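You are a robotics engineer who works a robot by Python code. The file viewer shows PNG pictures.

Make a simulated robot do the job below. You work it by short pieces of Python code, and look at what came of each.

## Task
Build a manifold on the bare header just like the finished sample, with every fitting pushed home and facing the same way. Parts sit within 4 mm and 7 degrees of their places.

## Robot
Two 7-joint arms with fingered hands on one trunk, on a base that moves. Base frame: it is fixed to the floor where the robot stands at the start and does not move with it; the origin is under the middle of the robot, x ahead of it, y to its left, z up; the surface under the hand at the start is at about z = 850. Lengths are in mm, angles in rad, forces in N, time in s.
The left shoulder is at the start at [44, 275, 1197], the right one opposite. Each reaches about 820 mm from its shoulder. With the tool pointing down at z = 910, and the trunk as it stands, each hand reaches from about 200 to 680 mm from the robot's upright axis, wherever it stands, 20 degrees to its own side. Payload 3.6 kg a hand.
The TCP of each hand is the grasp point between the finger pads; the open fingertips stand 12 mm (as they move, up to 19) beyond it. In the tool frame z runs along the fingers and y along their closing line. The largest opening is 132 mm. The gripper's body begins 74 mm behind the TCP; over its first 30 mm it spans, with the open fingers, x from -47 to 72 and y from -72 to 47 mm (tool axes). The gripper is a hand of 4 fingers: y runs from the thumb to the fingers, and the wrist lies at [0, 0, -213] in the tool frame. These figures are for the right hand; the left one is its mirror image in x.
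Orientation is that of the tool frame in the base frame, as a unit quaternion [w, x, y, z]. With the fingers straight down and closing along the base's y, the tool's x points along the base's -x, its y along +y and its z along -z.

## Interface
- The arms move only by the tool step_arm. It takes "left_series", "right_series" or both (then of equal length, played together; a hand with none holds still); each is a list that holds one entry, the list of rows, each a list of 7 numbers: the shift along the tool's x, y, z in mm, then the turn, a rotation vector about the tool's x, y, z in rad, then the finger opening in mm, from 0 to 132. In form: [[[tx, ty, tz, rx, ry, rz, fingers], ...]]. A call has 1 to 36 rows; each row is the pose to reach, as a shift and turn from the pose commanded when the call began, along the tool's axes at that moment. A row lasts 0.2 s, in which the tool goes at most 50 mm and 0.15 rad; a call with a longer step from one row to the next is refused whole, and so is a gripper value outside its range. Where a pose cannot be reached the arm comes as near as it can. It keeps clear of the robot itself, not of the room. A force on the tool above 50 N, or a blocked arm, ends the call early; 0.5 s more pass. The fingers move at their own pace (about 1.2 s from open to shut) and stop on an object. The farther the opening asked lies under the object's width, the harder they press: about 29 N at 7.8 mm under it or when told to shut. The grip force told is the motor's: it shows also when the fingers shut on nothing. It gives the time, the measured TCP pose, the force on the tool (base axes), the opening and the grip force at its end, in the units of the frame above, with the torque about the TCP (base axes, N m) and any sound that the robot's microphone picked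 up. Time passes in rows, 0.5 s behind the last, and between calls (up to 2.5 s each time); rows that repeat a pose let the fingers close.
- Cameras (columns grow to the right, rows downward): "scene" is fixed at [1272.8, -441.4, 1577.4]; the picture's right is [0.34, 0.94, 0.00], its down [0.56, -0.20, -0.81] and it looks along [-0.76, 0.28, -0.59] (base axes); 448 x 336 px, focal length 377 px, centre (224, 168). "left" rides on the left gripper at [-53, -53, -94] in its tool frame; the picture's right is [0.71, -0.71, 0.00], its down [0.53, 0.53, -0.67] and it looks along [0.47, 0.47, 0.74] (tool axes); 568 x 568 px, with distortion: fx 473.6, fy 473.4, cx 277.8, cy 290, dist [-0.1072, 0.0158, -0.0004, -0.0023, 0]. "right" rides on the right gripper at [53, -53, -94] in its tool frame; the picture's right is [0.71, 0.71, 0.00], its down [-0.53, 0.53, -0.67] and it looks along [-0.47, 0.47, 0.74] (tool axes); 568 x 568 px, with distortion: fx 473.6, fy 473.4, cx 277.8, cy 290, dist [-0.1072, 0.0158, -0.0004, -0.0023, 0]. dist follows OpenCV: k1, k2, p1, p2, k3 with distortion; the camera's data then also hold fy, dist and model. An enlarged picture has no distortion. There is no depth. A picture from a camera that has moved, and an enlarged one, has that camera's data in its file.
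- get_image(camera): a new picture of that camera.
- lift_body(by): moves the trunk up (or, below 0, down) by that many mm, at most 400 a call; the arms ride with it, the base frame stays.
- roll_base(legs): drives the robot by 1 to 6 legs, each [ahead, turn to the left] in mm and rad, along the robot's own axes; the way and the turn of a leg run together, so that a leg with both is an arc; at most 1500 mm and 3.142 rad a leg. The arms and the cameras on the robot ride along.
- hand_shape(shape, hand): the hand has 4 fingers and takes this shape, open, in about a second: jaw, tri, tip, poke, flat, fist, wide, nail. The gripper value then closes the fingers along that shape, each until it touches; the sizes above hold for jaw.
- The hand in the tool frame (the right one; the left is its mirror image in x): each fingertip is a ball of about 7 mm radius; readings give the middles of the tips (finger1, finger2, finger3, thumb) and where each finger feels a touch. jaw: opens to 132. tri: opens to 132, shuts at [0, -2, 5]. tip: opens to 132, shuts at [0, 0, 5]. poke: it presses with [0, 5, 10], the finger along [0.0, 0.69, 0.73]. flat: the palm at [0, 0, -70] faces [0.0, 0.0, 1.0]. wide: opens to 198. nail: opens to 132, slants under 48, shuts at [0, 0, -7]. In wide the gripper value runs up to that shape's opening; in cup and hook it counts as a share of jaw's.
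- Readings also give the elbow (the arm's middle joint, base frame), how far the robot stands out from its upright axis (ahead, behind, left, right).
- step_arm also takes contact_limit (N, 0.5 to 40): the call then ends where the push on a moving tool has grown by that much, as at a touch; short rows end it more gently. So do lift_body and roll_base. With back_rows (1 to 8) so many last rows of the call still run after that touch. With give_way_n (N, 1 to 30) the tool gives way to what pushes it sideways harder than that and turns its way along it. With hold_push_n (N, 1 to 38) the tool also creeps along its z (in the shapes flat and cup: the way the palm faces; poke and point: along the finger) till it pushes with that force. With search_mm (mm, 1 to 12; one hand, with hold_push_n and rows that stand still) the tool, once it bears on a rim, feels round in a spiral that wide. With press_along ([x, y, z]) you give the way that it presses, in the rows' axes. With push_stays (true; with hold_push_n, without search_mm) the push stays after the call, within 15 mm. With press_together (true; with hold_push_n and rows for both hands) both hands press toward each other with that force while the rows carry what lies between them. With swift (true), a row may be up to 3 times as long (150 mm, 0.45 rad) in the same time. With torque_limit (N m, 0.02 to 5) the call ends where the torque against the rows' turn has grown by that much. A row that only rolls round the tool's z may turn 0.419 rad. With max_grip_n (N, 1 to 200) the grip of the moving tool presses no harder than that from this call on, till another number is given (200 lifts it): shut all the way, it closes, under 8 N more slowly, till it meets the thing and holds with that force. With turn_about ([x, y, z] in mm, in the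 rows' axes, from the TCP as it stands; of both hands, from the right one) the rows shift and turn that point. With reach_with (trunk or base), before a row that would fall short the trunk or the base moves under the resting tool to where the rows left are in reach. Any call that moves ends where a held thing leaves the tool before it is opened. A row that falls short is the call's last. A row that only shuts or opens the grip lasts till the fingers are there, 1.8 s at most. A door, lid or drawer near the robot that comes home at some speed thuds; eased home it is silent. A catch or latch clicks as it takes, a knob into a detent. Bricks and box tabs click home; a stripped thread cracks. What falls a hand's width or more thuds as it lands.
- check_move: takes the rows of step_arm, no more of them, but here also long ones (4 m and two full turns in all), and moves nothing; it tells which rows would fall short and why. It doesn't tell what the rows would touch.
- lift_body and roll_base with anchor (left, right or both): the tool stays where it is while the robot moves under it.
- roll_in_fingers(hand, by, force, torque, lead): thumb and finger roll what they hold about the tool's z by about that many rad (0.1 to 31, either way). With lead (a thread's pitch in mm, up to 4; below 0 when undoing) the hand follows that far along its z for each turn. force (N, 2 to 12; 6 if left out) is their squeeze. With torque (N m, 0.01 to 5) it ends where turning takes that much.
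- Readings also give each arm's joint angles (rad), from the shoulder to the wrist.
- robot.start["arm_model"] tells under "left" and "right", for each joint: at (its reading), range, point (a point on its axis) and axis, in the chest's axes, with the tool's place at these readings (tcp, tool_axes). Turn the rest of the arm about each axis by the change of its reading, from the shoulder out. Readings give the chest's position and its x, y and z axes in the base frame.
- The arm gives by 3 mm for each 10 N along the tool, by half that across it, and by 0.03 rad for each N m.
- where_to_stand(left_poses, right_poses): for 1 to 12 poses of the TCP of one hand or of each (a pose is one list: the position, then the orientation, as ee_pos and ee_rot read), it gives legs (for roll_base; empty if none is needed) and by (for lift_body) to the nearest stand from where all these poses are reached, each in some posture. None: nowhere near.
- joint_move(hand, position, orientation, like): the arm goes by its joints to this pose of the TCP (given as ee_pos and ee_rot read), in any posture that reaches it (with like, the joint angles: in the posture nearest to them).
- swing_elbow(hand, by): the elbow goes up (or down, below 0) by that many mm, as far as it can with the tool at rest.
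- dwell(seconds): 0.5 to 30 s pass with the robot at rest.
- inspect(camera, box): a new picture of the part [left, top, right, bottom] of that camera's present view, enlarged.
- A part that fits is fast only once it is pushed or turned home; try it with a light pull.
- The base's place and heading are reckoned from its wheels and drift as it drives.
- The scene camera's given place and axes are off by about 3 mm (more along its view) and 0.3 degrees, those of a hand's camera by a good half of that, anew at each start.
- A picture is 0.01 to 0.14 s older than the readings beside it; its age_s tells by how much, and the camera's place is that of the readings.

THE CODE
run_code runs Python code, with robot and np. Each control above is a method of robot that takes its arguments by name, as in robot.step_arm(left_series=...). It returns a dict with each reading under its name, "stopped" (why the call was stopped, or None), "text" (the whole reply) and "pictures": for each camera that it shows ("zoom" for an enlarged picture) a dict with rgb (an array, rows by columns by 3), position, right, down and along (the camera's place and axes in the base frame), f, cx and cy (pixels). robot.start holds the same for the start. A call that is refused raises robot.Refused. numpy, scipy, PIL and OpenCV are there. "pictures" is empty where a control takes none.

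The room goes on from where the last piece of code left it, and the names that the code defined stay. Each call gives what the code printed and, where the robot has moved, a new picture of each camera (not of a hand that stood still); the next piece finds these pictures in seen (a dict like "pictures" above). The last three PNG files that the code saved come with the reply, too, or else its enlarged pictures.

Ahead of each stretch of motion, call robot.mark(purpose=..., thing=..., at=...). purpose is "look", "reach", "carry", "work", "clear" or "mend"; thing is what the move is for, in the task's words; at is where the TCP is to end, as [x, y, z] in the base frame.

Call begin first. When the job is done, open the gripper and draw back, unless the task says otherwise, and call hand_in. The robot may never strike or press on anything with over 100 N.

Request:
begin()

```text
The code runs in /workdir/runs/start0.
time: 0.0
left_ee_pos: [416.9, 40.3, 1177.2]
left_ee_rot: [-0.001, 0.001, 1.0, 0.0]
left_force: [0.5, 0.6, 0.3]
left_ft_torque: [0.06, -0.03, 0.0]
left_finger_gap: 131.7
left_grip_force: 0.0
left_shape: jaw
left_fingertips: [[-72.3, 0.0, 4.9], [-0.1, 72.6, 5.3], [73.5, 0.4, 5.3], [-0.2, -73.3, 5.4]]
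left_joint angles: [1.799, 0.545, -0.986, 1.487, -1.319, 1.915, -0.168]
left_elbow: [343.4, 299.9, 1286.8]
right_ee_pos: [398.7, -295.5, 1200.6]
right_ee_rot: [-0.001, 0.0, 1.0, 0.001]
right_force: [-0.5, -0.1, 0.0]
right_ft_torque: [-0.02, 0.0, -0.02]
right_finger_gap: 131.9
right_grip_force: 0.0
right_shape: jaw
right_fingertips: [[72.0, 0.1, 5.6], [0.3, 72.0, 4.9], [-72.3, -0.1, 4.8], [0.6, -73.3, 5.7]]
right_joint angles: [1.59, 1.257, -0.855, 1.806, -1.175, 2.011, 2.606]
right_elbow: [243.4, -500.1, 1282.1]
trunk travel left (down, up): [-450.0, 226.0]
robot x, y, heading: [-1.0, 2.2, -0.003]
stands out: [498.0, 250.0, 366.0, 572.0]
chest position: [5.5, 0.3, 1172.5]
chest axes: [[0.9998, 0.0, -0.0218], [0.0, 1.0, 0.0], [0.0218, 0.0, 0.9998]]
at 0 s; pictures: scene, right, left
```

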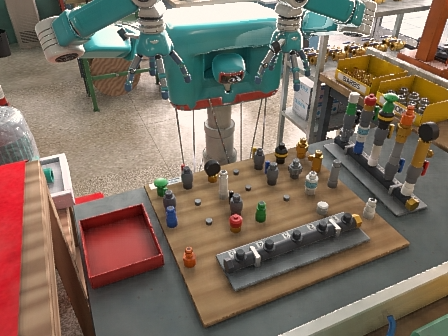

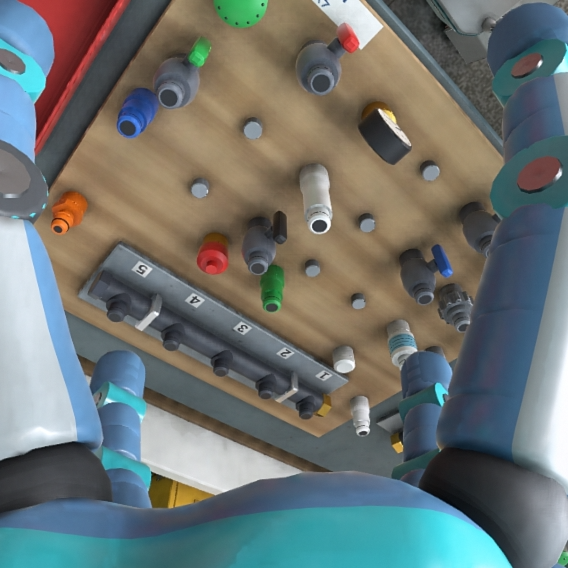

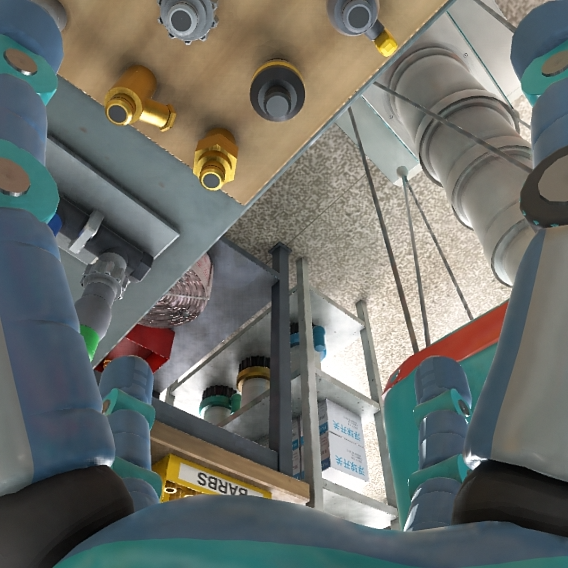

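```python
print(robot.start.keys())
for k,v in robot.start['pictures'].items():
    print(k,{a:(b if a!='rgb' else b.shape) for a,b in v.items()})
print(robot.start['arm_model'])
r=robot.inspect(camera='scene',box=[320,80,448,220])
r=robot.inspect(camera='scene',box=[140,130,270,280])
r=robot.inspect(camera='scene',box=[240,130,390,270])
print(r['text'])
```

```text
dict_keys(['stopped', 'text', 'time', 'left_ee_pos', 'left_ee_rot', 'left_force', 'left_ft_torque', 'left_finger_gap', 'left_grip_force', 'left_shape', 'left_fingertips', 'left_joint angles', 'left_elbow', 'right_ee_pos', 'right_ee_rot', 'right_force', 'right_ft_torque', 'right_finger_gap', 'right_grip_force', 'right_shape', 'right_fingertips', 'right_joint angles', 'right_elbow', 'trunk travel left (down, up)', 'robot x, y, heading', 'stands out', 'chest position', 'chest axes', 'pictures', 'arm_model'])
scene {'position': array([1272.8, -441.4, 1577.4]), 'right': array([0.3428, 0.9394, 0.    ]), 'down': array([ 0.5553, -0.2026, -0.8066]), 'along': array([-0.7577,  0.2765, -0.5911]), 'f': 377.4, 'cx': 224.0, 'cy': 168.0, 'age_s': 0.102, 'rgb': (336, 448, 3)}
right {'position': array([ 346.2, -348. , 1294.4]), 'right': array([-0.7074,  0.7069, -0.    ]), 'down': array([0.5256, 0.526 , 0.6687]), 'along': array([ 0.4726,  0.473 , -0.7436]), 'f': 473.6, 'cx': 277.8, 'cy': 290.0, 'fy': 473.4, 'dist': array([-0.1072,  0.0158, -0.0004, -0.0023,  0.    ]), 'model': 'radial', 'age_s': 0.048, 'rgb': (568, 568, 3)}
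left {'position': array([ 471.5,  -15.2, 1271.6]), 'right': array([-0.7072, -0.707 , -0.0016]), 'down': array([-0.5261,  0.5248,  0.6691]), 'along': array([-0.4722,  0.474 , -0.7431]), 'f': 473.6, 'cx': 277.8, 'cy': 290.0, 'fy': 473.4, 'dist': array([-0.1072,  0.0158, -0.0004, -0.0023,  0.    ]), 'model': 'radial', 'age_s': 0.03, 'rgb': (568, 568, 3)}
{'left': {'at': [1.79891, 0.54384, -0.98663, 1.48702, -1.31999, 1.9141, -0.16808], 'range': [[-1.15192, 2.96706], [-0.40143, 2.56563], [-2.56563, 2.56563], [0.03491, 2.51327], [-2.86234, 2.86234], [-2.00713, 2.00713], [-3.00197, 3.00197]], 'point': [[18.9, 214.6, 1.5], [38.4, 275.4, 25.0], [126.9, 290.9, 51.4], [335.4, 299.6, 122.2], [376.5, 221.1, 161.0], [405.9, 39.3, 227.6], [407.1, 39.3, 172.6]], 'axis': [[0.0003, -0.9554, -0.2955], [-0.2269, -0.2878, 0.9304], [-0.945, -0.1659, -0.2818], [0.3192, -0.2801, -0.9054], [-0.1501, 0.9283, -0.3401], [0.9857, 0.1673, 0.0215], [-0.0219, 0.0001, 0.9998]], 'slides': [False, False, False, False, False, False, False], 'tcp': [410.5, 39.3, 14.8], 'tool_axes': [[-0.9998, 0.0, -0.0219], [0.0, 1.0, -0.0001], [0.0219, -0.0001, -0.9998]]}, 'right': {'at': [1.59017, 1.25699, -0.85591, 1.80729, -1.17391, 2.01097, 2.60578], 'range': [[-1.15192, 2.96706], [-0.40143, 2.56563], [-2.56563, 2.56563], [0.03491, 2.51327], [-2.86234, 2.86234], [-2.00713, 2.00713], [-3.00197, 3.00197]], 'point': [[18.9, -214.5, 1.5], [39.0, -276.5, 21.1], [92.8, -349.3, 44.7], [236.2, -501.3, 114.8], [298.3, -447.4, 165.6], [386.9, -295.1, 251.1], [388.1, -295.1, 196.1]], 'axis': [[-0.0003, -0.9553, 0.2956], [0.0202, -0.2955, -0.9551], [0.5756, -0.7777, 0.2528], [-0.5511, -0.1406, 0.8225], [0.4525, 0.7779, 0.4361], [-0.8596, 0.5106, -0.0188], [0.0218, 0.0, -0.9998]], 'slides': [False, False, False, False, False, False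, False], 'tcp': [391.6, -295.1, 38.2], 'tool_axes': [[-0.9998, 0.0, -0.0218], [0.0, 1.0, 0.0], [0.0218, 0.0, -0.9998]]}}
2.40 times; it has an f, cx and cy of its own
at 0 s; pictures: 002_zoom.png, 003_zoom.png, 004_zoom.png
```

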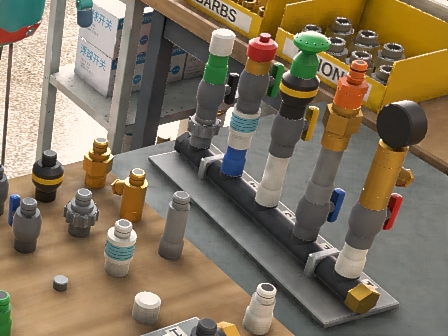

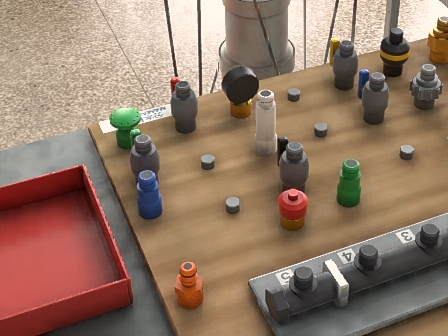

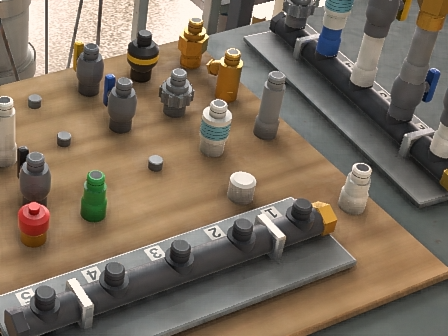

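```python
import cv2, os
from PIL import Image
def save(name,rgb): Image.fromarray(np.asarray(rgb).astype(np.uint8)).save(name)
r=robot.inspect(camera='scene',box=[320,80,394,136])
z=r['pictures']['zoom']; print({a:(b if a!='rgb' else b.shape) for a,b in z.items()}); print(r['text'])
r=robot.inspect(camera='right',box=[100,100,195,195])
z=r['pictures']['zoom']; print({a:(b if a!='rgb' else b.shape) for a,b in z.items()}); print(r['text'])
print(os.getcwd(), os.listdir('.'))
```

```text
{'position': array([1272.8, -441.4, 1577.4]), 'right': array([0.3428, 0.9394, 0.    ]), 'down': array([ 0.5553, -0.2026, -0.8066]), 'along': array([-0.7577,  0.2765, -0.5911]), 'f': 2264.4, 'cx': -574.0, 'cy': 528.0, 'age_s': 0.102, 'rgb': (336, 448, 3)}
6.00 times; it has an f, cx and cy of its own
{'position': array([ 346.2, -348. , 1294.4]), 'right': array([-0.7074,  0.7069, -0.    ]), 'down': array([0.5256, 0.526 , 0.6687]), 'along': array([ 0.4726,  0.473 , -0.7436]), 'f': 2679.6, 'cx': 1037.3, 'cy': 1108.9, 'age_s': 0.048, 'rgb': (568, 568, 3)}
5.66 times; it has an f, cx and cy of its own
/workdir/runs/start0 ['now.json', '.link', '.new', '.mark', '.shown', 'printed.txt', 'pics']
at 0 s; pictures: 005_zoom.png, 006_zoom.png
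```

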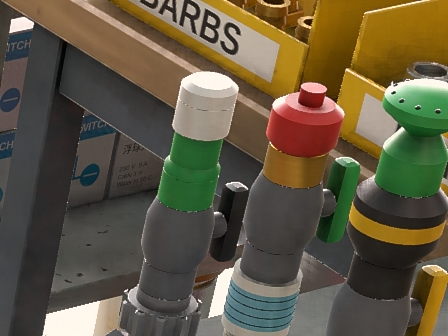

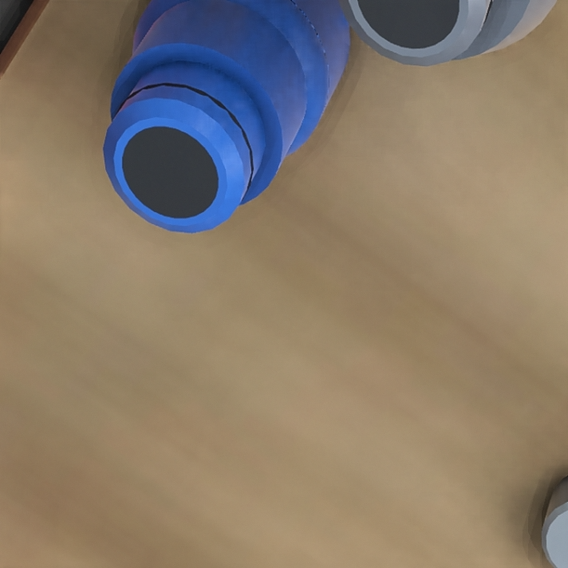

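```python
def mosaic(cam,box,scale=6.0):
    # returns pinhole pic dict covering the box (in the present view) at that scale
    l,t,rr,b=box
    W,H=(448,336) if cam=='scene' else (568,568)
    tw,th=W/scale,H/scale
    tiles=[]
    nx=int(np.ceil((rr-l)/(tw*0.85))); ny=int(np.ceil((b-t)/(th*0.85)))
    xs=np.linspace(l,max(l,rr-tw),max(nx,1)); ys=np.linspace(t,max(t,b-th),max(ny,1))
    for y in ys:
        for x in xs:
            bx=[int(round(x)),int(round(y)),int(round(x))+int(tw),int(round(y))+int(th)]
            bx[2]=min(bx[2],W); bx[3]=min(bx[3],H)
            tiles.append(robot.inspect(camera=cam,box=bx)['pictures']['zoom'])
    f=(377.4 if cam=='scene' else 473.6)*scale
    x0=min(-z['cx']/z['f'] for z in tiles); x1=max((z['rgb'].shape[1]-z['cx'])/z['f'] for z in tiles)
    y0=min(-z['cy']/z['f'] for z in tiles); y1=max((z['rgb'].shape[0]-z['cy'])/z['f'] for z in tiles)
    w=int((x1-x0)*f); h=int((y1-y0)*f); cx=-x0*f; cy=-y0*f
    acc=np.zeros((h,w,3),np.float32); wt=np.zeros((h,w),np.float32)
    for z in tiles:
        s=f/z['f']; M=np.array([[s,0,cx-z['cx']*s],[0,s,cy-z['cy']*s]])
        hh,ww=z['rgb'].shape[:2]
        m=np.minimum.outer(np.minimum(np.arange(hh),np.arange(hh)[::-1]),np.minimum(np.arange(ww),np.arange(ww)[::-1])).astype(np.float32)+0.01
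        a=cv2.warpAffine(z['rgb'].astype(np.float32),M,(w,h),borderMode=cv2.BORDER_REPLICATE); mm=cv2.warpAffine(m,M,(w,h))
        acc+=a*mm[...,None]; wt+=mm
    out=dict(tiles[0]); out.update(rgb=(acc/np.maximum(wt,1e-6)[...,None]).clip(0,255).astype(np.uint8),f=f,cx=cx,cy=cy)
    return out
S0=mosaic('scene',[130,70,448,336])
print(S0['rgb'].shape,S0['cx'],S0['cy'],S0['f'])
save('s_sample.png',S0['rgb'][60:960,1100:1908])
save('s_b1.png',S0['rgb'][450:1250,60:900])
save('s_b2.png',S0['rgb'][350:1150,700:1600])
```

```text
(1595, 1905, 3) 565.9999999999999 587.9999999999999 2264.3999999999996
at 0 s; pictures: s_sample.png, s_b1.png, s_b2.png
```

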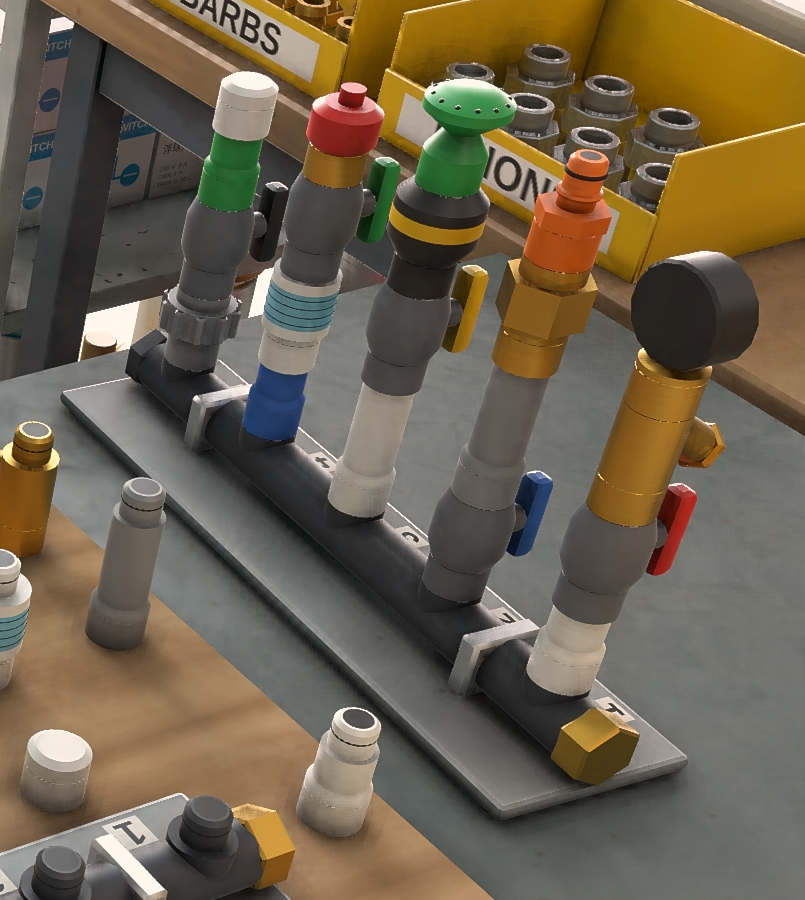

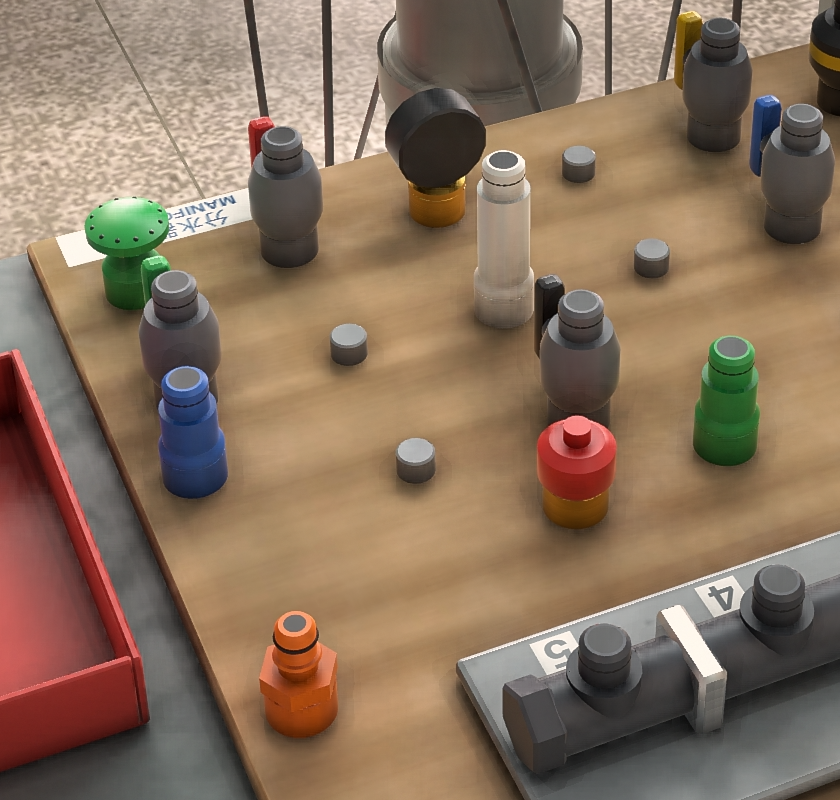

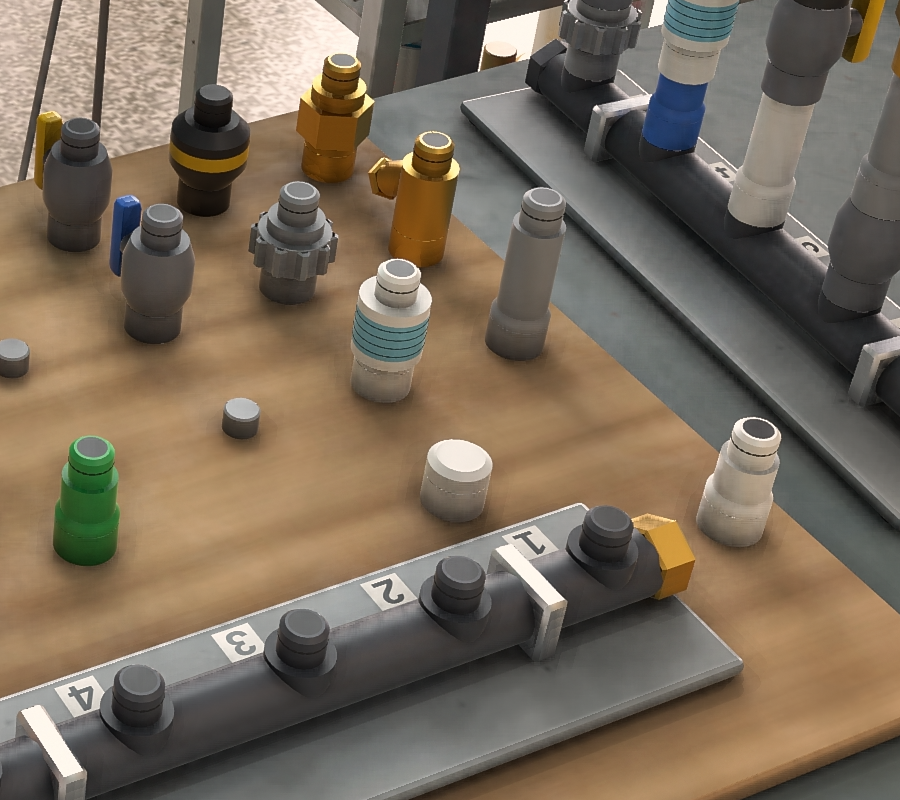

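```python
R0=mosaic('right',[30,0,520,450],scale=4.0)
L0=mosaic('left',[30,0,440,380],scale=4.0)
print(R0['rgb'].shape,R0['cx'],R0['cy'],R0['f'],L0['rgb'].shape,L0['cx'],L0['cy'])
save('R0.png',R0['rgb']); save('L0.png',L0['rgb'])
```

```text
(1928, 2119, 3) 1066.1169687182248 1251.005926015328 1894.4 (1622, 1767, 3) 1066.1169687182248 1244.5774029547222
at 0 s; pictures: L0.png
```

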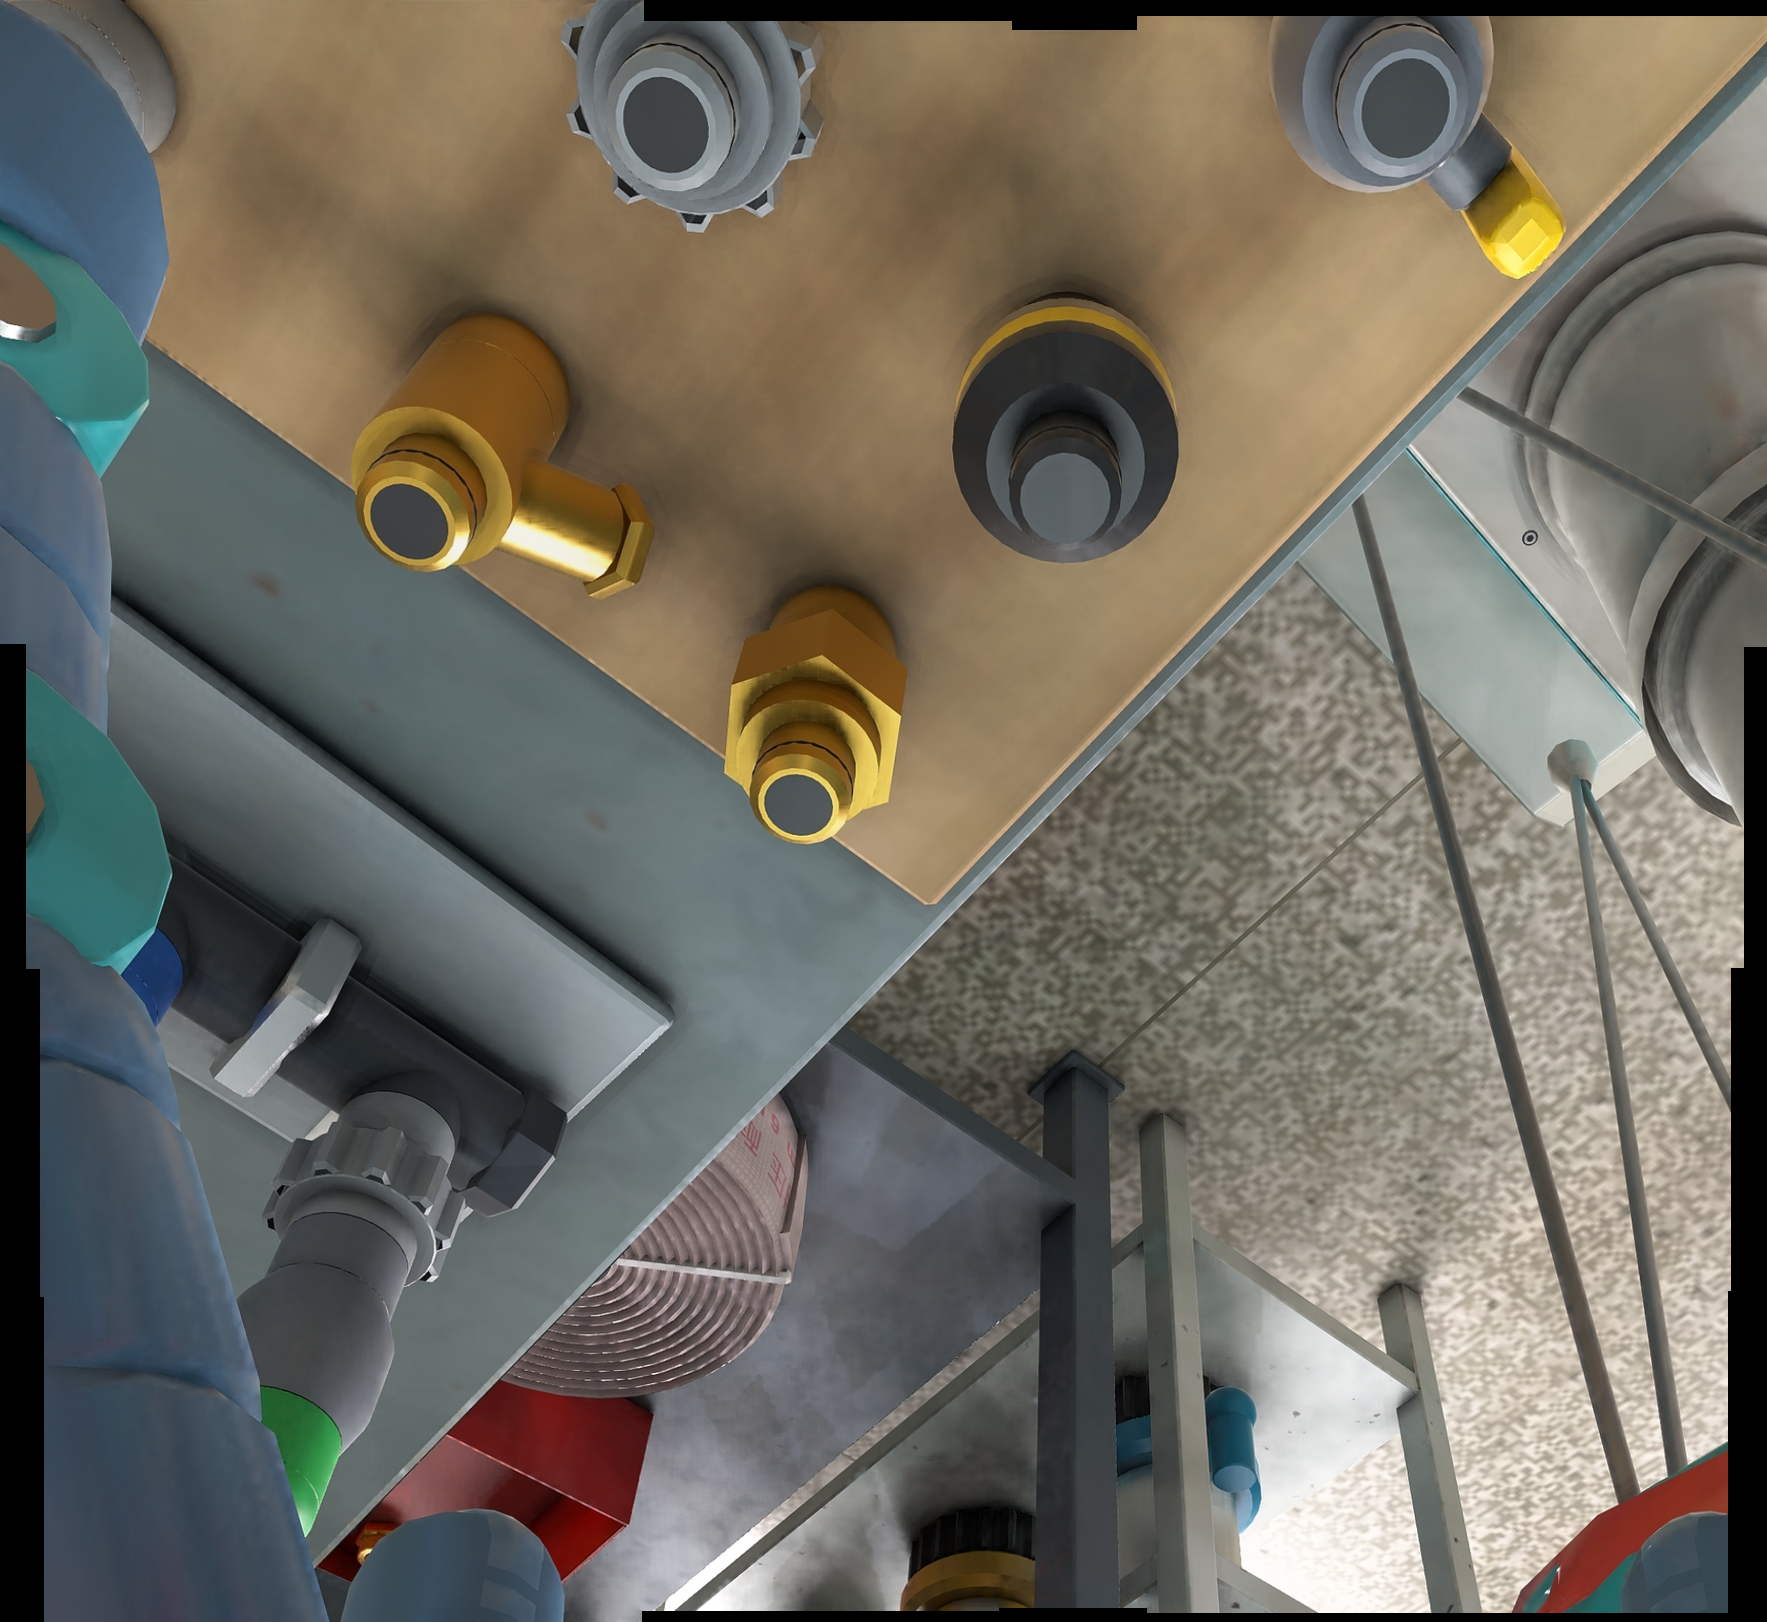

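View /workdir/runs/start0/R0.png

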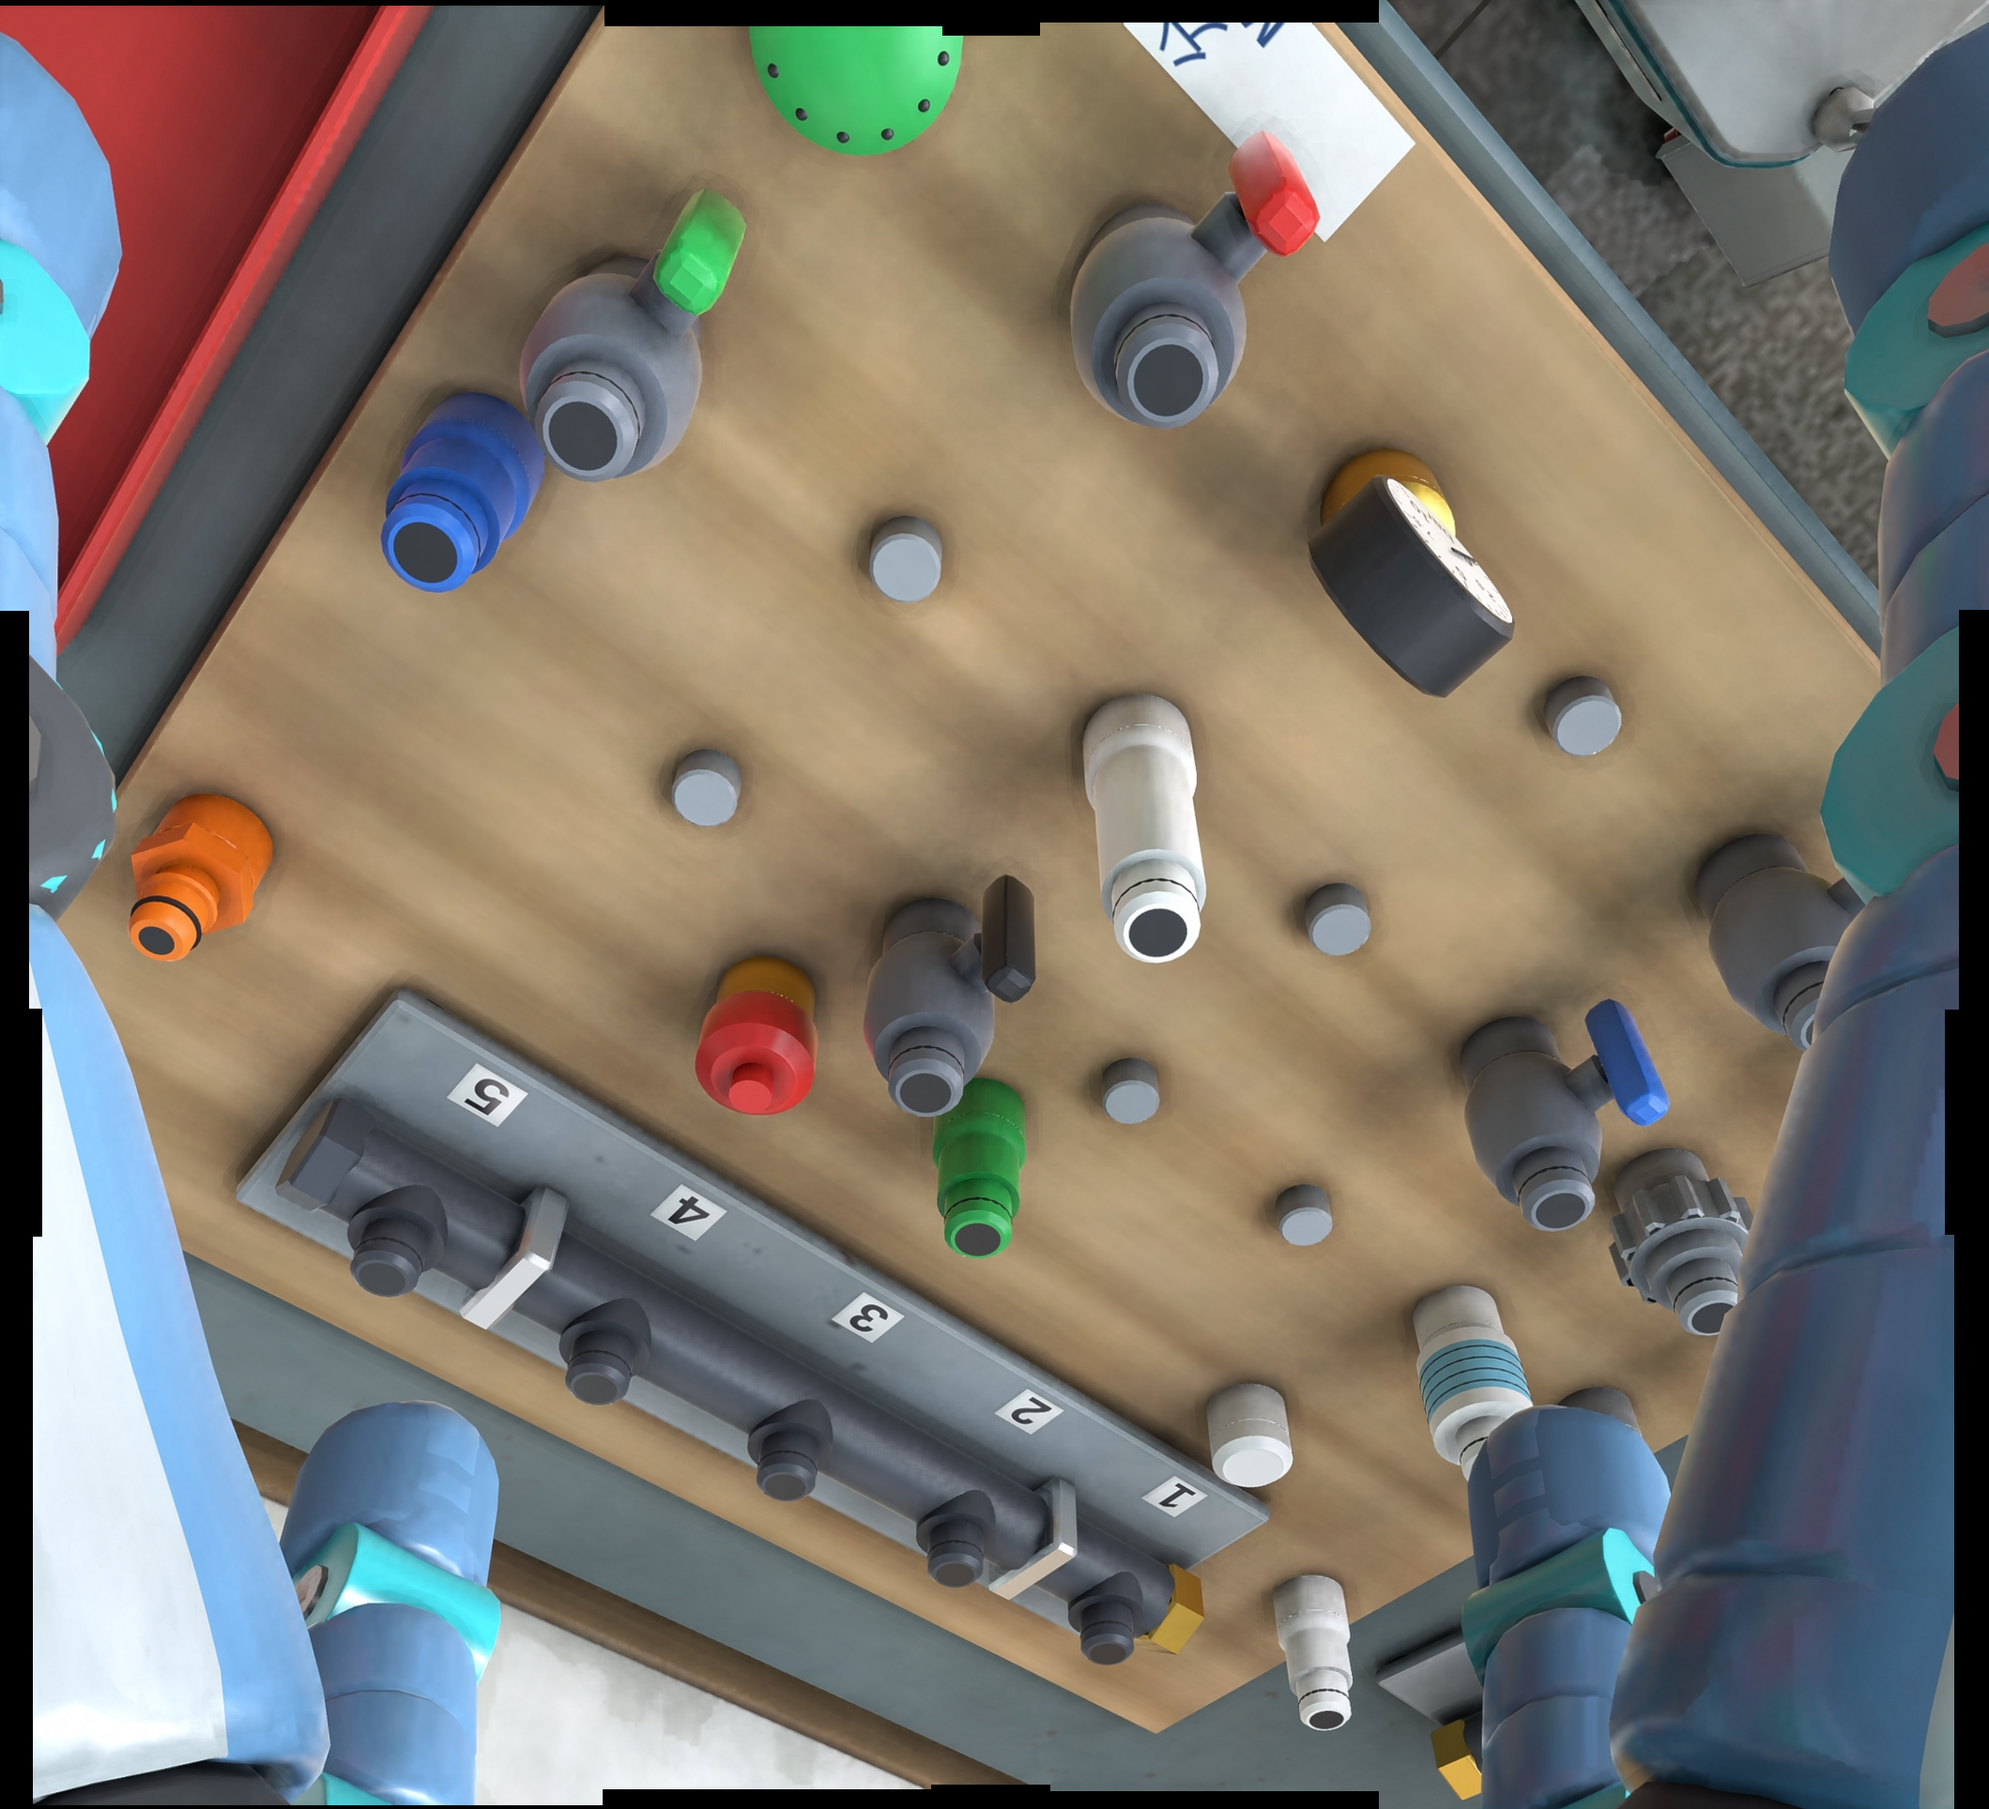

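```python
def ray(P,u,v):
    d=P['along']+P['right']*(u-P['cx'])/P['f']+P['down']*(v-P['cy'])/P['f']
    return np.array(P['position'],float),d/np.linalg.norm(d)
def proj(P,X):
    d=np.asarray(X,float)-P['position']; z=d@P['along']
    return np.stack([P['cx']+P['f']*(d@P['right'])/z,P['cy']+P['f']*(d@P['down'])/z],-1)
def tri(rays):
    A=np.zeros((3,3));b=np.zeros(3)
    for o,d in rays:
        M=np.eye(3)-np.outer(d,d);A+=M;b+=M@o
    X=np.linalg.solve(A,b)
    return X,[float(np.linalg.norm(np.cross(X-o,d))) for o,d in rays]
def onz(P,u,v,z):
    o,d=ray(P,u,v); return o+d*(z-o[2])/d[2]
k=2119/2016
Rp={'vgreen':(587,443),'blue':(430,560),'vred':(1183,385),'wlong':(1173,945),'vblack':(937,1109),'green':(991,1257),'vent':(760,1109),'orange':(160,954),'vblue':(1581,1226),'union':(1738,1336),'cap':(1267,1486),'wshort':(1344,1743),'p5':(386,1293),'p4':(604,1405),'p3':(796,1504),'p2':(968,1593),'p1':(1122,1673),'A':(918,580),'B':(715,812),'C':(1607,740),'D':(1357,945),'F':(1322,1243)}
Rp={a:(b[0]*k,b[1]*k) for a,b in Rp.items()}
s1={'vgreen':(175,285),'blue':(184,378),'vred':(281,138),'wlong':(503,161),'vblack':(581,303),'green':(731,348),'vent':(577,427),'orange':(294,623),'vblue':(802,115),'vyellow':(720,28),'p5':(604,641),'p4':(779,581),'A':(348,337),'B':(415,452),'C':(579,156),'D':(651,251)}
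s2={'reg':(214,95),'check':(342,63),'strainer':(433,141),'union':(299,193),'filter':(399,270),'glong':(543,199),'cap':(458,458),'wshort':(757,430),'p1':(607,520),'p2':(459,572),'p3':(303,625),'F':(241,411)}
Sp={a:(b[0]+60,b[1]+450) for a,b in s1.items()}; Sp.update({a:(b[0]+700,b[1]+350) for a,b in s2.items()})
Lp={'union':(665,124),'vyellow':(1406,107),'reg':(1066,497),'strainer':(408,521),'check':(798,805)}
T0={}
for n in Sp:
    rs=[ray(S0,*Sp[n])]
    if n in Rp: rs.append(ray(R0,*Rp[n]))
    if n in Lp: rs.append(ray(L0,*Lp[n]))
    if len(rs)>1:
        X,e=tri(rs); T0[n]=X; print(n,X.round(1),np.round(e,1))
print(tri([ray(R0,*Rp['union']),ray(L0,*Lp['union'])]))
```

```text
vgreen [ 496.9 -315.8  930.4] [1.1 1.1]
blue [ 545.3 -324.1  919. ] [0.9 0.9]
vred [ 406.2 -241.3  930.3] [0.4 0.4]
wlong [ 485.9 -156.2  950.4] [0.6 0.6]
vblack [ 571.2 -150.8  931.3] [0.5 0.5]
green [608.3 -94.8 918.7] [0.5 0.5]
vent [ 620.8 -172.2  907.6] [1. 1.]
orange [ 687.4 -315.4  910.8] [0.7 0.7]
vblue [476.    3.6 930.8] [0.2 0.2]
vyellow [388.4  -3.4 929.8] [2.7 2.7]
p5 [ 744.3 -210.4  919.9] [1.3 1.3]
p4 [ 739.6 -135.2  919.8] [1.1 1.1]
A [ 491.2 -235.6  871.3] [0.2 0.2]
B [ 575.7 -230.3  871.7] [0.4 0.4]
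C [396.6 -81.4 871.9] [0.3 0.3]
D [481.3 -76.4 871.6] [0.1 0.1]
reg [382.1  78.  927.7] [2.2 2.2]
check [375.6 160.1 926.1] [1.3 1.3]
strainer [462.9 163.6 929.3] [0.7 0.7]
union [469.9  82.5 922. ] [1.4 1.2 2.3]
cap [641.1  75.  888.2] [0.7 0.7]
wshort [698.4 185.8 918.8] [0.7 0.7]
p1 [725.5  88.6 920. ] [0.9 0.9]
p2 [730.3  14.1 919.5] [0.7 0.7]
p3 [734.9 -60.6 919.6] [0.9 0.9]
F [560.9   8.6 871.4] [0.5 0.5]
(array([468.88888584,  79.55330588, 925.99017795]), [0.8701178711540704, 0.8701178711541517])
at 0 s; pictures: none, as the robot has not moved
```

```python
from scipy.spatial.transform import Rotation as Rot
import time
# table edge / board corners
print('board corner L', onz(L0,930,903,860).round(1), 'scene', onz(S0,60+28,450+247,860).round(1))
for uv in [(1767,75),(1400,445),(850,1030),(330,1560)]: print('table edge',onz(L0,*uv,850).round(1))
print('sample plate', tri([ray(L0,672,1020),ray(S0,1100+62,60+397)]))
for uv in [(62,397),(503,812),(687,758)]: print(onz(S0,1100+uv[0],60+uv[1],856).round(1))
for uv in [(458,662),]: print('plate',onz(S0,60+uv[0],450+uv[1],866).round(1))
print(tri([ray(S0,60+458,450+662),ray(R0,405*k,1003*k)]),tri([ray(S0,700+742,350+661),ray(R0,1160*k,1625*k)]),tri([ray(S0,700+583,350+504),ray(R0,1285*k,1537*k)]))
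print('board far corner',onz(R0,1172*k,1756*k,860))
AM=robot.start['arm_model']
def fk_all(side,q):
    m=AM[side]; R=np.eye(3); t=np.zeros(3); pts=[];axs=[]
    for i in range(7):
        p=np.array(m['point'][i]); a=np.array(m['axis'][i]); a=a/np.linalg.norm(a)
        pts.append(R@p+t); axs.append(R@a)
        Ri=Rot.from_rotvec(a*(q[i]-m['at'][i])).as_matrix()
        t=R@(p-Ri@p)+t; R=R@Ri
    return R@np.array(m['tcp'])+t, R@np.array(m['tool_axes']).T, np.array(pts), np.array(axs)
for s in ('left','right'):
    p,R,pts,axs=fk_all(s,AM[s]['at'])
    print(s,np.linalg.norm(np.diff(pts,axis=0),axis=1).round(1), np.linalg.norm(pts[3]-pts[1]),np.linalg.norm(pts[5]-pts[3]))
dn=[0,0,1,0]
print(robot.where_to_stand(right_poses=[[725,89,1120]+dn,[725,89,930]+dn,[744,-210,1120]+dn,[410,-320,900]+dn,[382,78,910]+dn,[698,186,900]+dn,[376,160,900]+dn])['text'])
print(robot.where_to_stand(right_poses=[[725,89,1120]+dn,[725,89,930]+dn,[744,-210,1120]+dn,[410,-320,900]+dn,[382,78,910]+dn],left_poses=[[698,186,900]+dn,[376,160,900]+dn,[730,14,1050]+dn])['text'])
```

```text
board corner L [315.9 189.8 860. ] scene [ 357.9 -363.4  860. ]
table edge [322.4 -55.9 850. ]
table edge [317.5  37.4 850. ]
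table edge [300.6 239.8 850. ]
table edge [281.1 543.4 850. ]
sample plate (array([336.36990331, 274.03640994, 848.30509416]), [1.2645715127124841, 1.2645715127124666])
[345.8 268.1 856. ]
[719.4 268.6 856. ]
[719.2 375.9 856. ]
plate [ 690.6 -249.6  866. ]
(array([ 691.91105768, -251.83393753,  867.18420884]), [1.8624000541679897, 1.8624000541679648]) (array([759.92620434, 151.82969865, 849.1915025 ]), [1.7103622206525433, 1.7103622206524633]) (array([670.44199637, 125.25262479, 868.6476019 ]), [1.477675481634785, 1.4776754816344044])
board far corner [814.81090081 221.77087163 860.        ]
left [ 68.   93.6 220.4  96.7 195.8  55. ] 313.4365645549351 289.54360638770805
right [ 68.1  93.5 220.4  96.7 195.8  55. ] 313.37289289279636 289.4937305020611
legs: [[0.0, -1.107], [167.7, 0.0], [0.0, 2.677]]
by: 100.0
legs: None
by: None
at 0 s; pictures: scene
```

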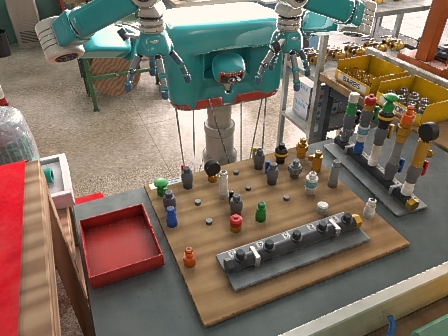

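```python
def W(**k):
    r=robot.where_to_stand(**k); print({a:[p[:3] for p in b] for a,b in k.items()}, '->', r['text'].replace('\n',' '))
W(right_poses=[[744,-210,930]+dn])
W(right_poses=[[744,-210,1100]+dn])
W(right_poses=[[735,-60,930]+dn])
W(left_poses=[[725,89,930]+dn])
W(left_poses=[[725,89,930]+dn],right_poses=[[744,-210,930]+dn])
W(left_poses=[[725,89,930]+dn,[730,14,930]+dn],right_poses=[[744,-210,930]+dn,[735,-60,930]+dn])
W(left_poses=[[825,200,930]+dn],right_poses=[[825,-210,930]+dn])
W(left_poses=[[925,200,930]+dn],right_poses=[[925,-210,930]+dn])
r=robot.inspect(camera='left',box=[300,0,568,420])
r=robot.inspect(camera='scene',box=[140,40,330,190])
r=robot.inspect(camera='right',box=[340,0,568,200])
```

```text
{'right_poses': [[744, -210, 930]]} -> legs: [[0.0, -1.571], [150.0, 0.0], [0.0, 3.142]] by: 0.0
{'right_poses': [[744, -210, 1100]]} -> legs: [[0.0, -1.107], [167.7, 0.0], [0.0, 2.677]] by: 0.0
{'right_poses': [[735, -60, 930]]} -> legs: [[0.0, 1.571]] by: 0.0
{'left_poses': [[725, 89, 930]]} -> legs: [[0.0, -1.571], [75.0, 0.0], [0.0, 0.524]] by: 0.0
{'left_poses': [[725, 89, 930]], 'right_poses': [[744, -210, 930]]} -> legs: None by: None
{'left_poses': [[725, 89, 930], [730, 14, 930]], 'right_poses': [[744, -210, 930], [735, -60, 930]]} -> legs: None by: None
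{'left_poses': [[825, 200, 930]], 'right_poses': [[825, -210, 930]]} -> legs: None by: None
{'left_poses': [[925, 200, 930]], 'right_poses': [[925, -210, 930]]} -> legs: None by: None
at 0 s; pictures: scene, 090_zoom.png, 091_zoom.png, 092_zoom.png
```

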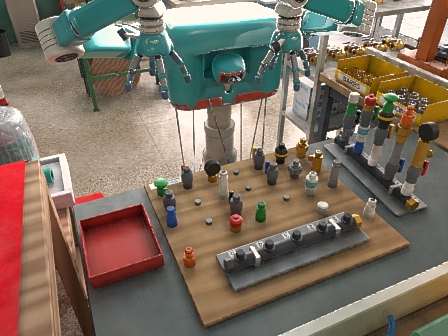

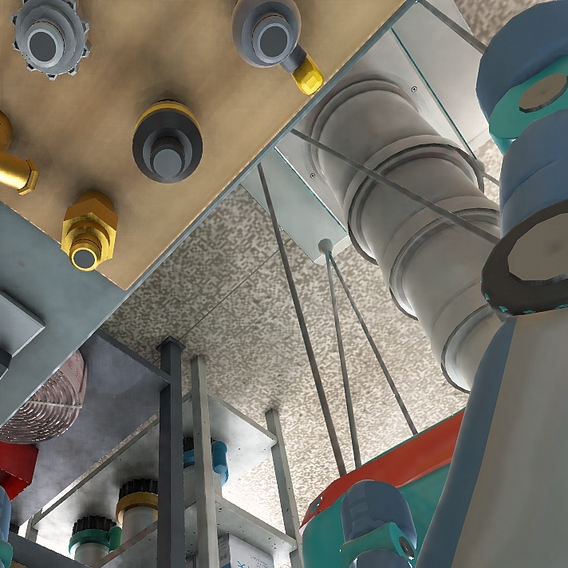

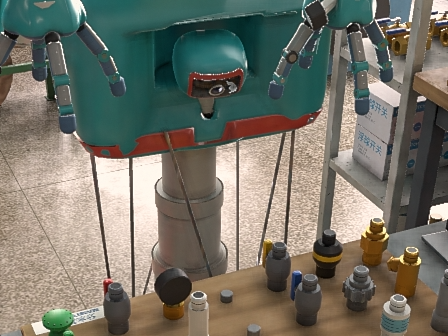

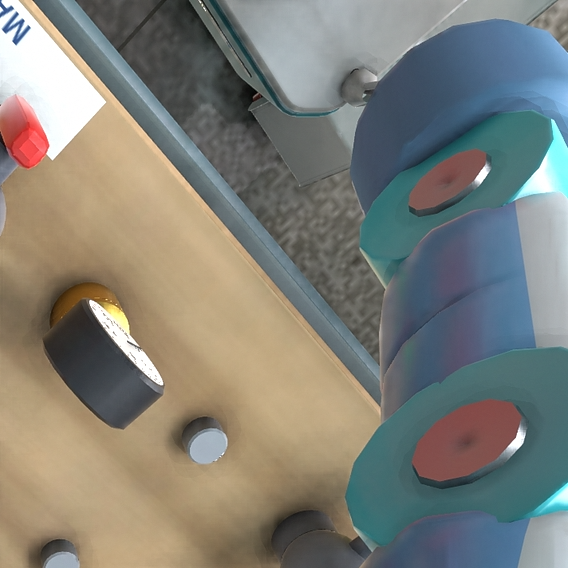

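```python
ZL=robot.inspect(camera='left',box=[300,0,568,420])['pictures']['zoom']
ZS=robot.inspect(camera='scene',box=[140,40,330,190])['pictures']['zoom']
ZR=robot.inspect(camera='right',box=[340,0,568,200])['pictures']['zoom']
def plane(P,a,b):
    o,d1=ray(P,*a);_,d2=ray(P,*b); n=np.cross(d1,d2);n/=np.linalg.norm(n); return n,n@o
def rod(p1,p2):
    return [np.linalg.solve(np.array([p1[0],p2[0],[0,0,1]]),[p1[1],p2[1],z]).round(0) for z in (250,500,820,1000)]
print('rod front centre->left', rod(plane(ZL,(295,133),(498,243)),plane(ZS,(170,135),(209,273))))
print('rod1', rod(plane(ZL,(261,167),(345,472)),plane(ZS,(293,132),(289,240))),rod(plane(ZL,(261,167),(345,472)),plane(ZS,(284,133),(270,240))))
print('rod2', rod(plane(ZL,(326,250),(361,462)),plane(ZS,(284,133),(270,240))),rod(plane(ZL,(326,250),(361,462)),plane(ZS,(293,132),(289,240))))
print('rod3', rod(plane(ZL,(328,250),(416,432)),plane(ZS,(238,140),(238,268))))
for z in (200,250,300,350): print(z,onz(ZL,325,247,z).round(0),onz(ZR,358,88,z).round(0),onz(ZR,300,112,z).round(0),onz(ZR,195,0,z).round(0))
print('floor items',onz(ZL,170,345,0).round(0),onz(ZL,198,358,0).round(0),onz(ZL,272,410,0).round(0))
r=robot.inspect(camera='scene',box=[0,150,150,336])
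r=robot.inspect(camera='scene',box=[280,220,448,336])
r=robot.inspect(camera='scene',box=[290,0,448,160])
```

```text
rod front centre->left [array([164.,  97., 250.]), array([152.,  40., 500.]), array([138., -34., 820.]), array([ 130.,  -75., 1000.])]
rod1 [array([1038., -280.,  250.]), array([ 764., -154.,  500.]), array([412.,   7., 820.]), array([ 214.,   97., 1000.])] [array([-489.,  404.,  250.]), array([-318.,  330.,  500.]), array([-99., 235., 820.]), array([  24.,  182., 1000.])]
rod2 [array([1896., -862.,  250.]), array([1340., -550.,  500.]), array([ 629., -151.,  820.]), array([ 229.,   74., 1000.])] [array([-8547.,  4412.,   250.]), array([-5973.,  3143.,   500.]), array([-2679.,  1519.,   820.]), array([-826.,  606., 1000.])]
rod3 [array([-62., 141., 250.]), array([-60., 133., 500.]), array([-58., 122., 820.]), array([ -56.,  117., 1000.])]
200 [-148.  165.  200.] [179. 128. 200.] [227. 108. 200.] [247. -35. 200.]
250 [-119.  157.  250.] [187. 106. 250.] [232.  87. 250.] [252. -49. 250.]
300 [-90. 148. 300.] [195.  84. 300.] [238.  66. 300.] [256. -64. 300.]
350 [-61. 140. 350.] [202.  63. 350.] [243.  45. 350.] [261. -78. 350.]
floor items [-210.  661.    0.] [-296.  638.    0.] [-593.  617.    0.]
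at 0 s; pictures: 097_zoom.png, 098_zoom.png, 099_zoom.png
```

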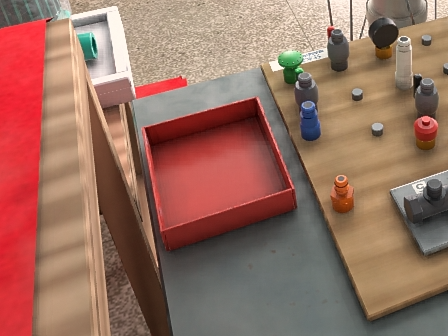

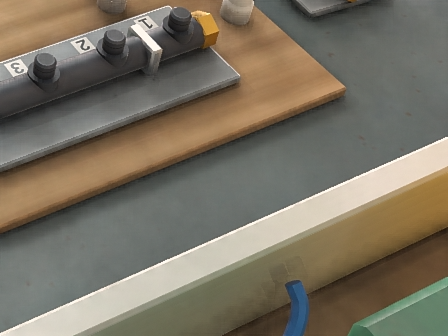

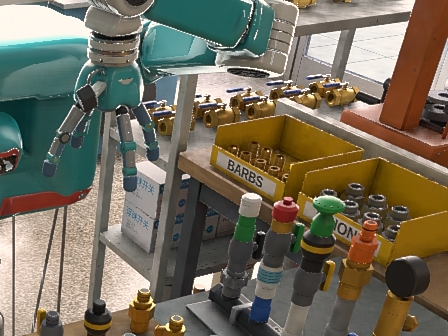

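```python
for x in (640,660,680,700,720,740,760,780):
    W(left_poses=[[x,275,930]+dn],right_poses=[[x,-275,930]+dn])
# straight reach checks
p0=np.array(robot.start['right_ee_pos'])
for tgt in ([660,-275,930],[700,-275,930],[744,-210,930],[735,-60,930]):
    d=np.array(tgt)-p0
    print(tgt,robot.check_move(right_series=[[[-d[0],d[1],-d[2],0,0,0,60]]])['text'])
```

```text
{'left_poses': [[640, 275, 930]], 'right_poses': [[640, -275, 930]]} -> legs: None by: None
{'left_poses': [[660, 275, 930]], 'right_poses': [[660, -275, 930]]} -> legs: None by: None
{'left_poses': [[680, 275, 930]], 'right_poses': [[680, -275, 930]]} -> legs: None by: None
{'left_poses': [[700, 275, 930]], 'right_poses': [[700, -275, 930]]} -> legs: None by: None
{'left_poses': [[720, 275, 930]], 'right_poses': [[720, -275, 930]]} -> legs: None by: None
{'left_poses': [[740, 275, 930]], 'right_poses': [[740, -275, 930]]} -> legs: None by: None
{'left_poses': [[760, 275, 930]], 'right_poses': [[760, -275, 930]]} -> legs: None by: None
{'left_poses': [[780, 275, 930]], 'right_poses': [[780, -275, 930]]} -> legs: None by: None
[660, -275, 930] right hand would fall short: row 1 (row 1: the arm is stretched; short by 17.0 mm and 0.0 rad; no clear posture reaches the last pose from here; it does with the base 100.0 mm ahead and 0.0 to the left; it does with the tool turned by [0.367, -0.367, 0.0] rad about the base axes; with reach_with the robot looks for a place from which the rows are in reach)
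right fingertips at the last pose, as now bent (base frame): [[587.0, -275.0, 926.0], [659.0, -203.0, 926.0], [731.0, -275.0, 926.0], [659.0, -348.0, 926.0]]
[700, -275, 930] right hand would fall short: row 1 (row 1: the arm is stretched; short by 68.0 mm and 0.0 rad; no clear posture reaches the last pose from here; it does with the base 100.0 mm ahead and 0.0 to the left; it does with the tool turned by [0.0, -0.524, 0.0] rad about the base axes; with reach_with the robot looks for a place from which the rows are in reach)
right fingertips at the last pose, as now bent (base frame): [[627.0, -275.0, 926.0], [699.0, -203.0, 926.0], [771.0, -275.0, 926.0], [699.0, -348.0, 926.0]]
[744, -210, 930] right hand would fall short: row 1 (row 1: the arm is stretched; short by 128.0 mm and 0.0 rad; no clear posture reaches the last pose from here; it does with the base 200.0 mm ahead and 0.0 to the left; with reach_with the robot looks for a place from which the rows are in reach)
right fingertips at the last pose, as now bent (base frame): [[671.0, -210.0, 926.0], [743.0, -138.0, 926.0], [815.0, -210.0, 926.0], [743.0, -283.0, 926.0]]
[735, -60, 930] right hand would fall short: row 1 (row 1: the arm is stretched; short by 154.0 mm and 0.0 rad; no clear posture reaches the last pose from here; it does with the base 200.0 mm ahead and 0.0 to the left; with reach_with the robot looks for a place from which the rows are in reach)
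right fingertips at the last pose, as now bent (base frame): [[662.0, -60.0, 926.0], [734.0, 12.0, 926.0], [806.0, -60.0, 926.0], [734.0, -133.0, 926.0]]
at 0 s; pictures: scene
```

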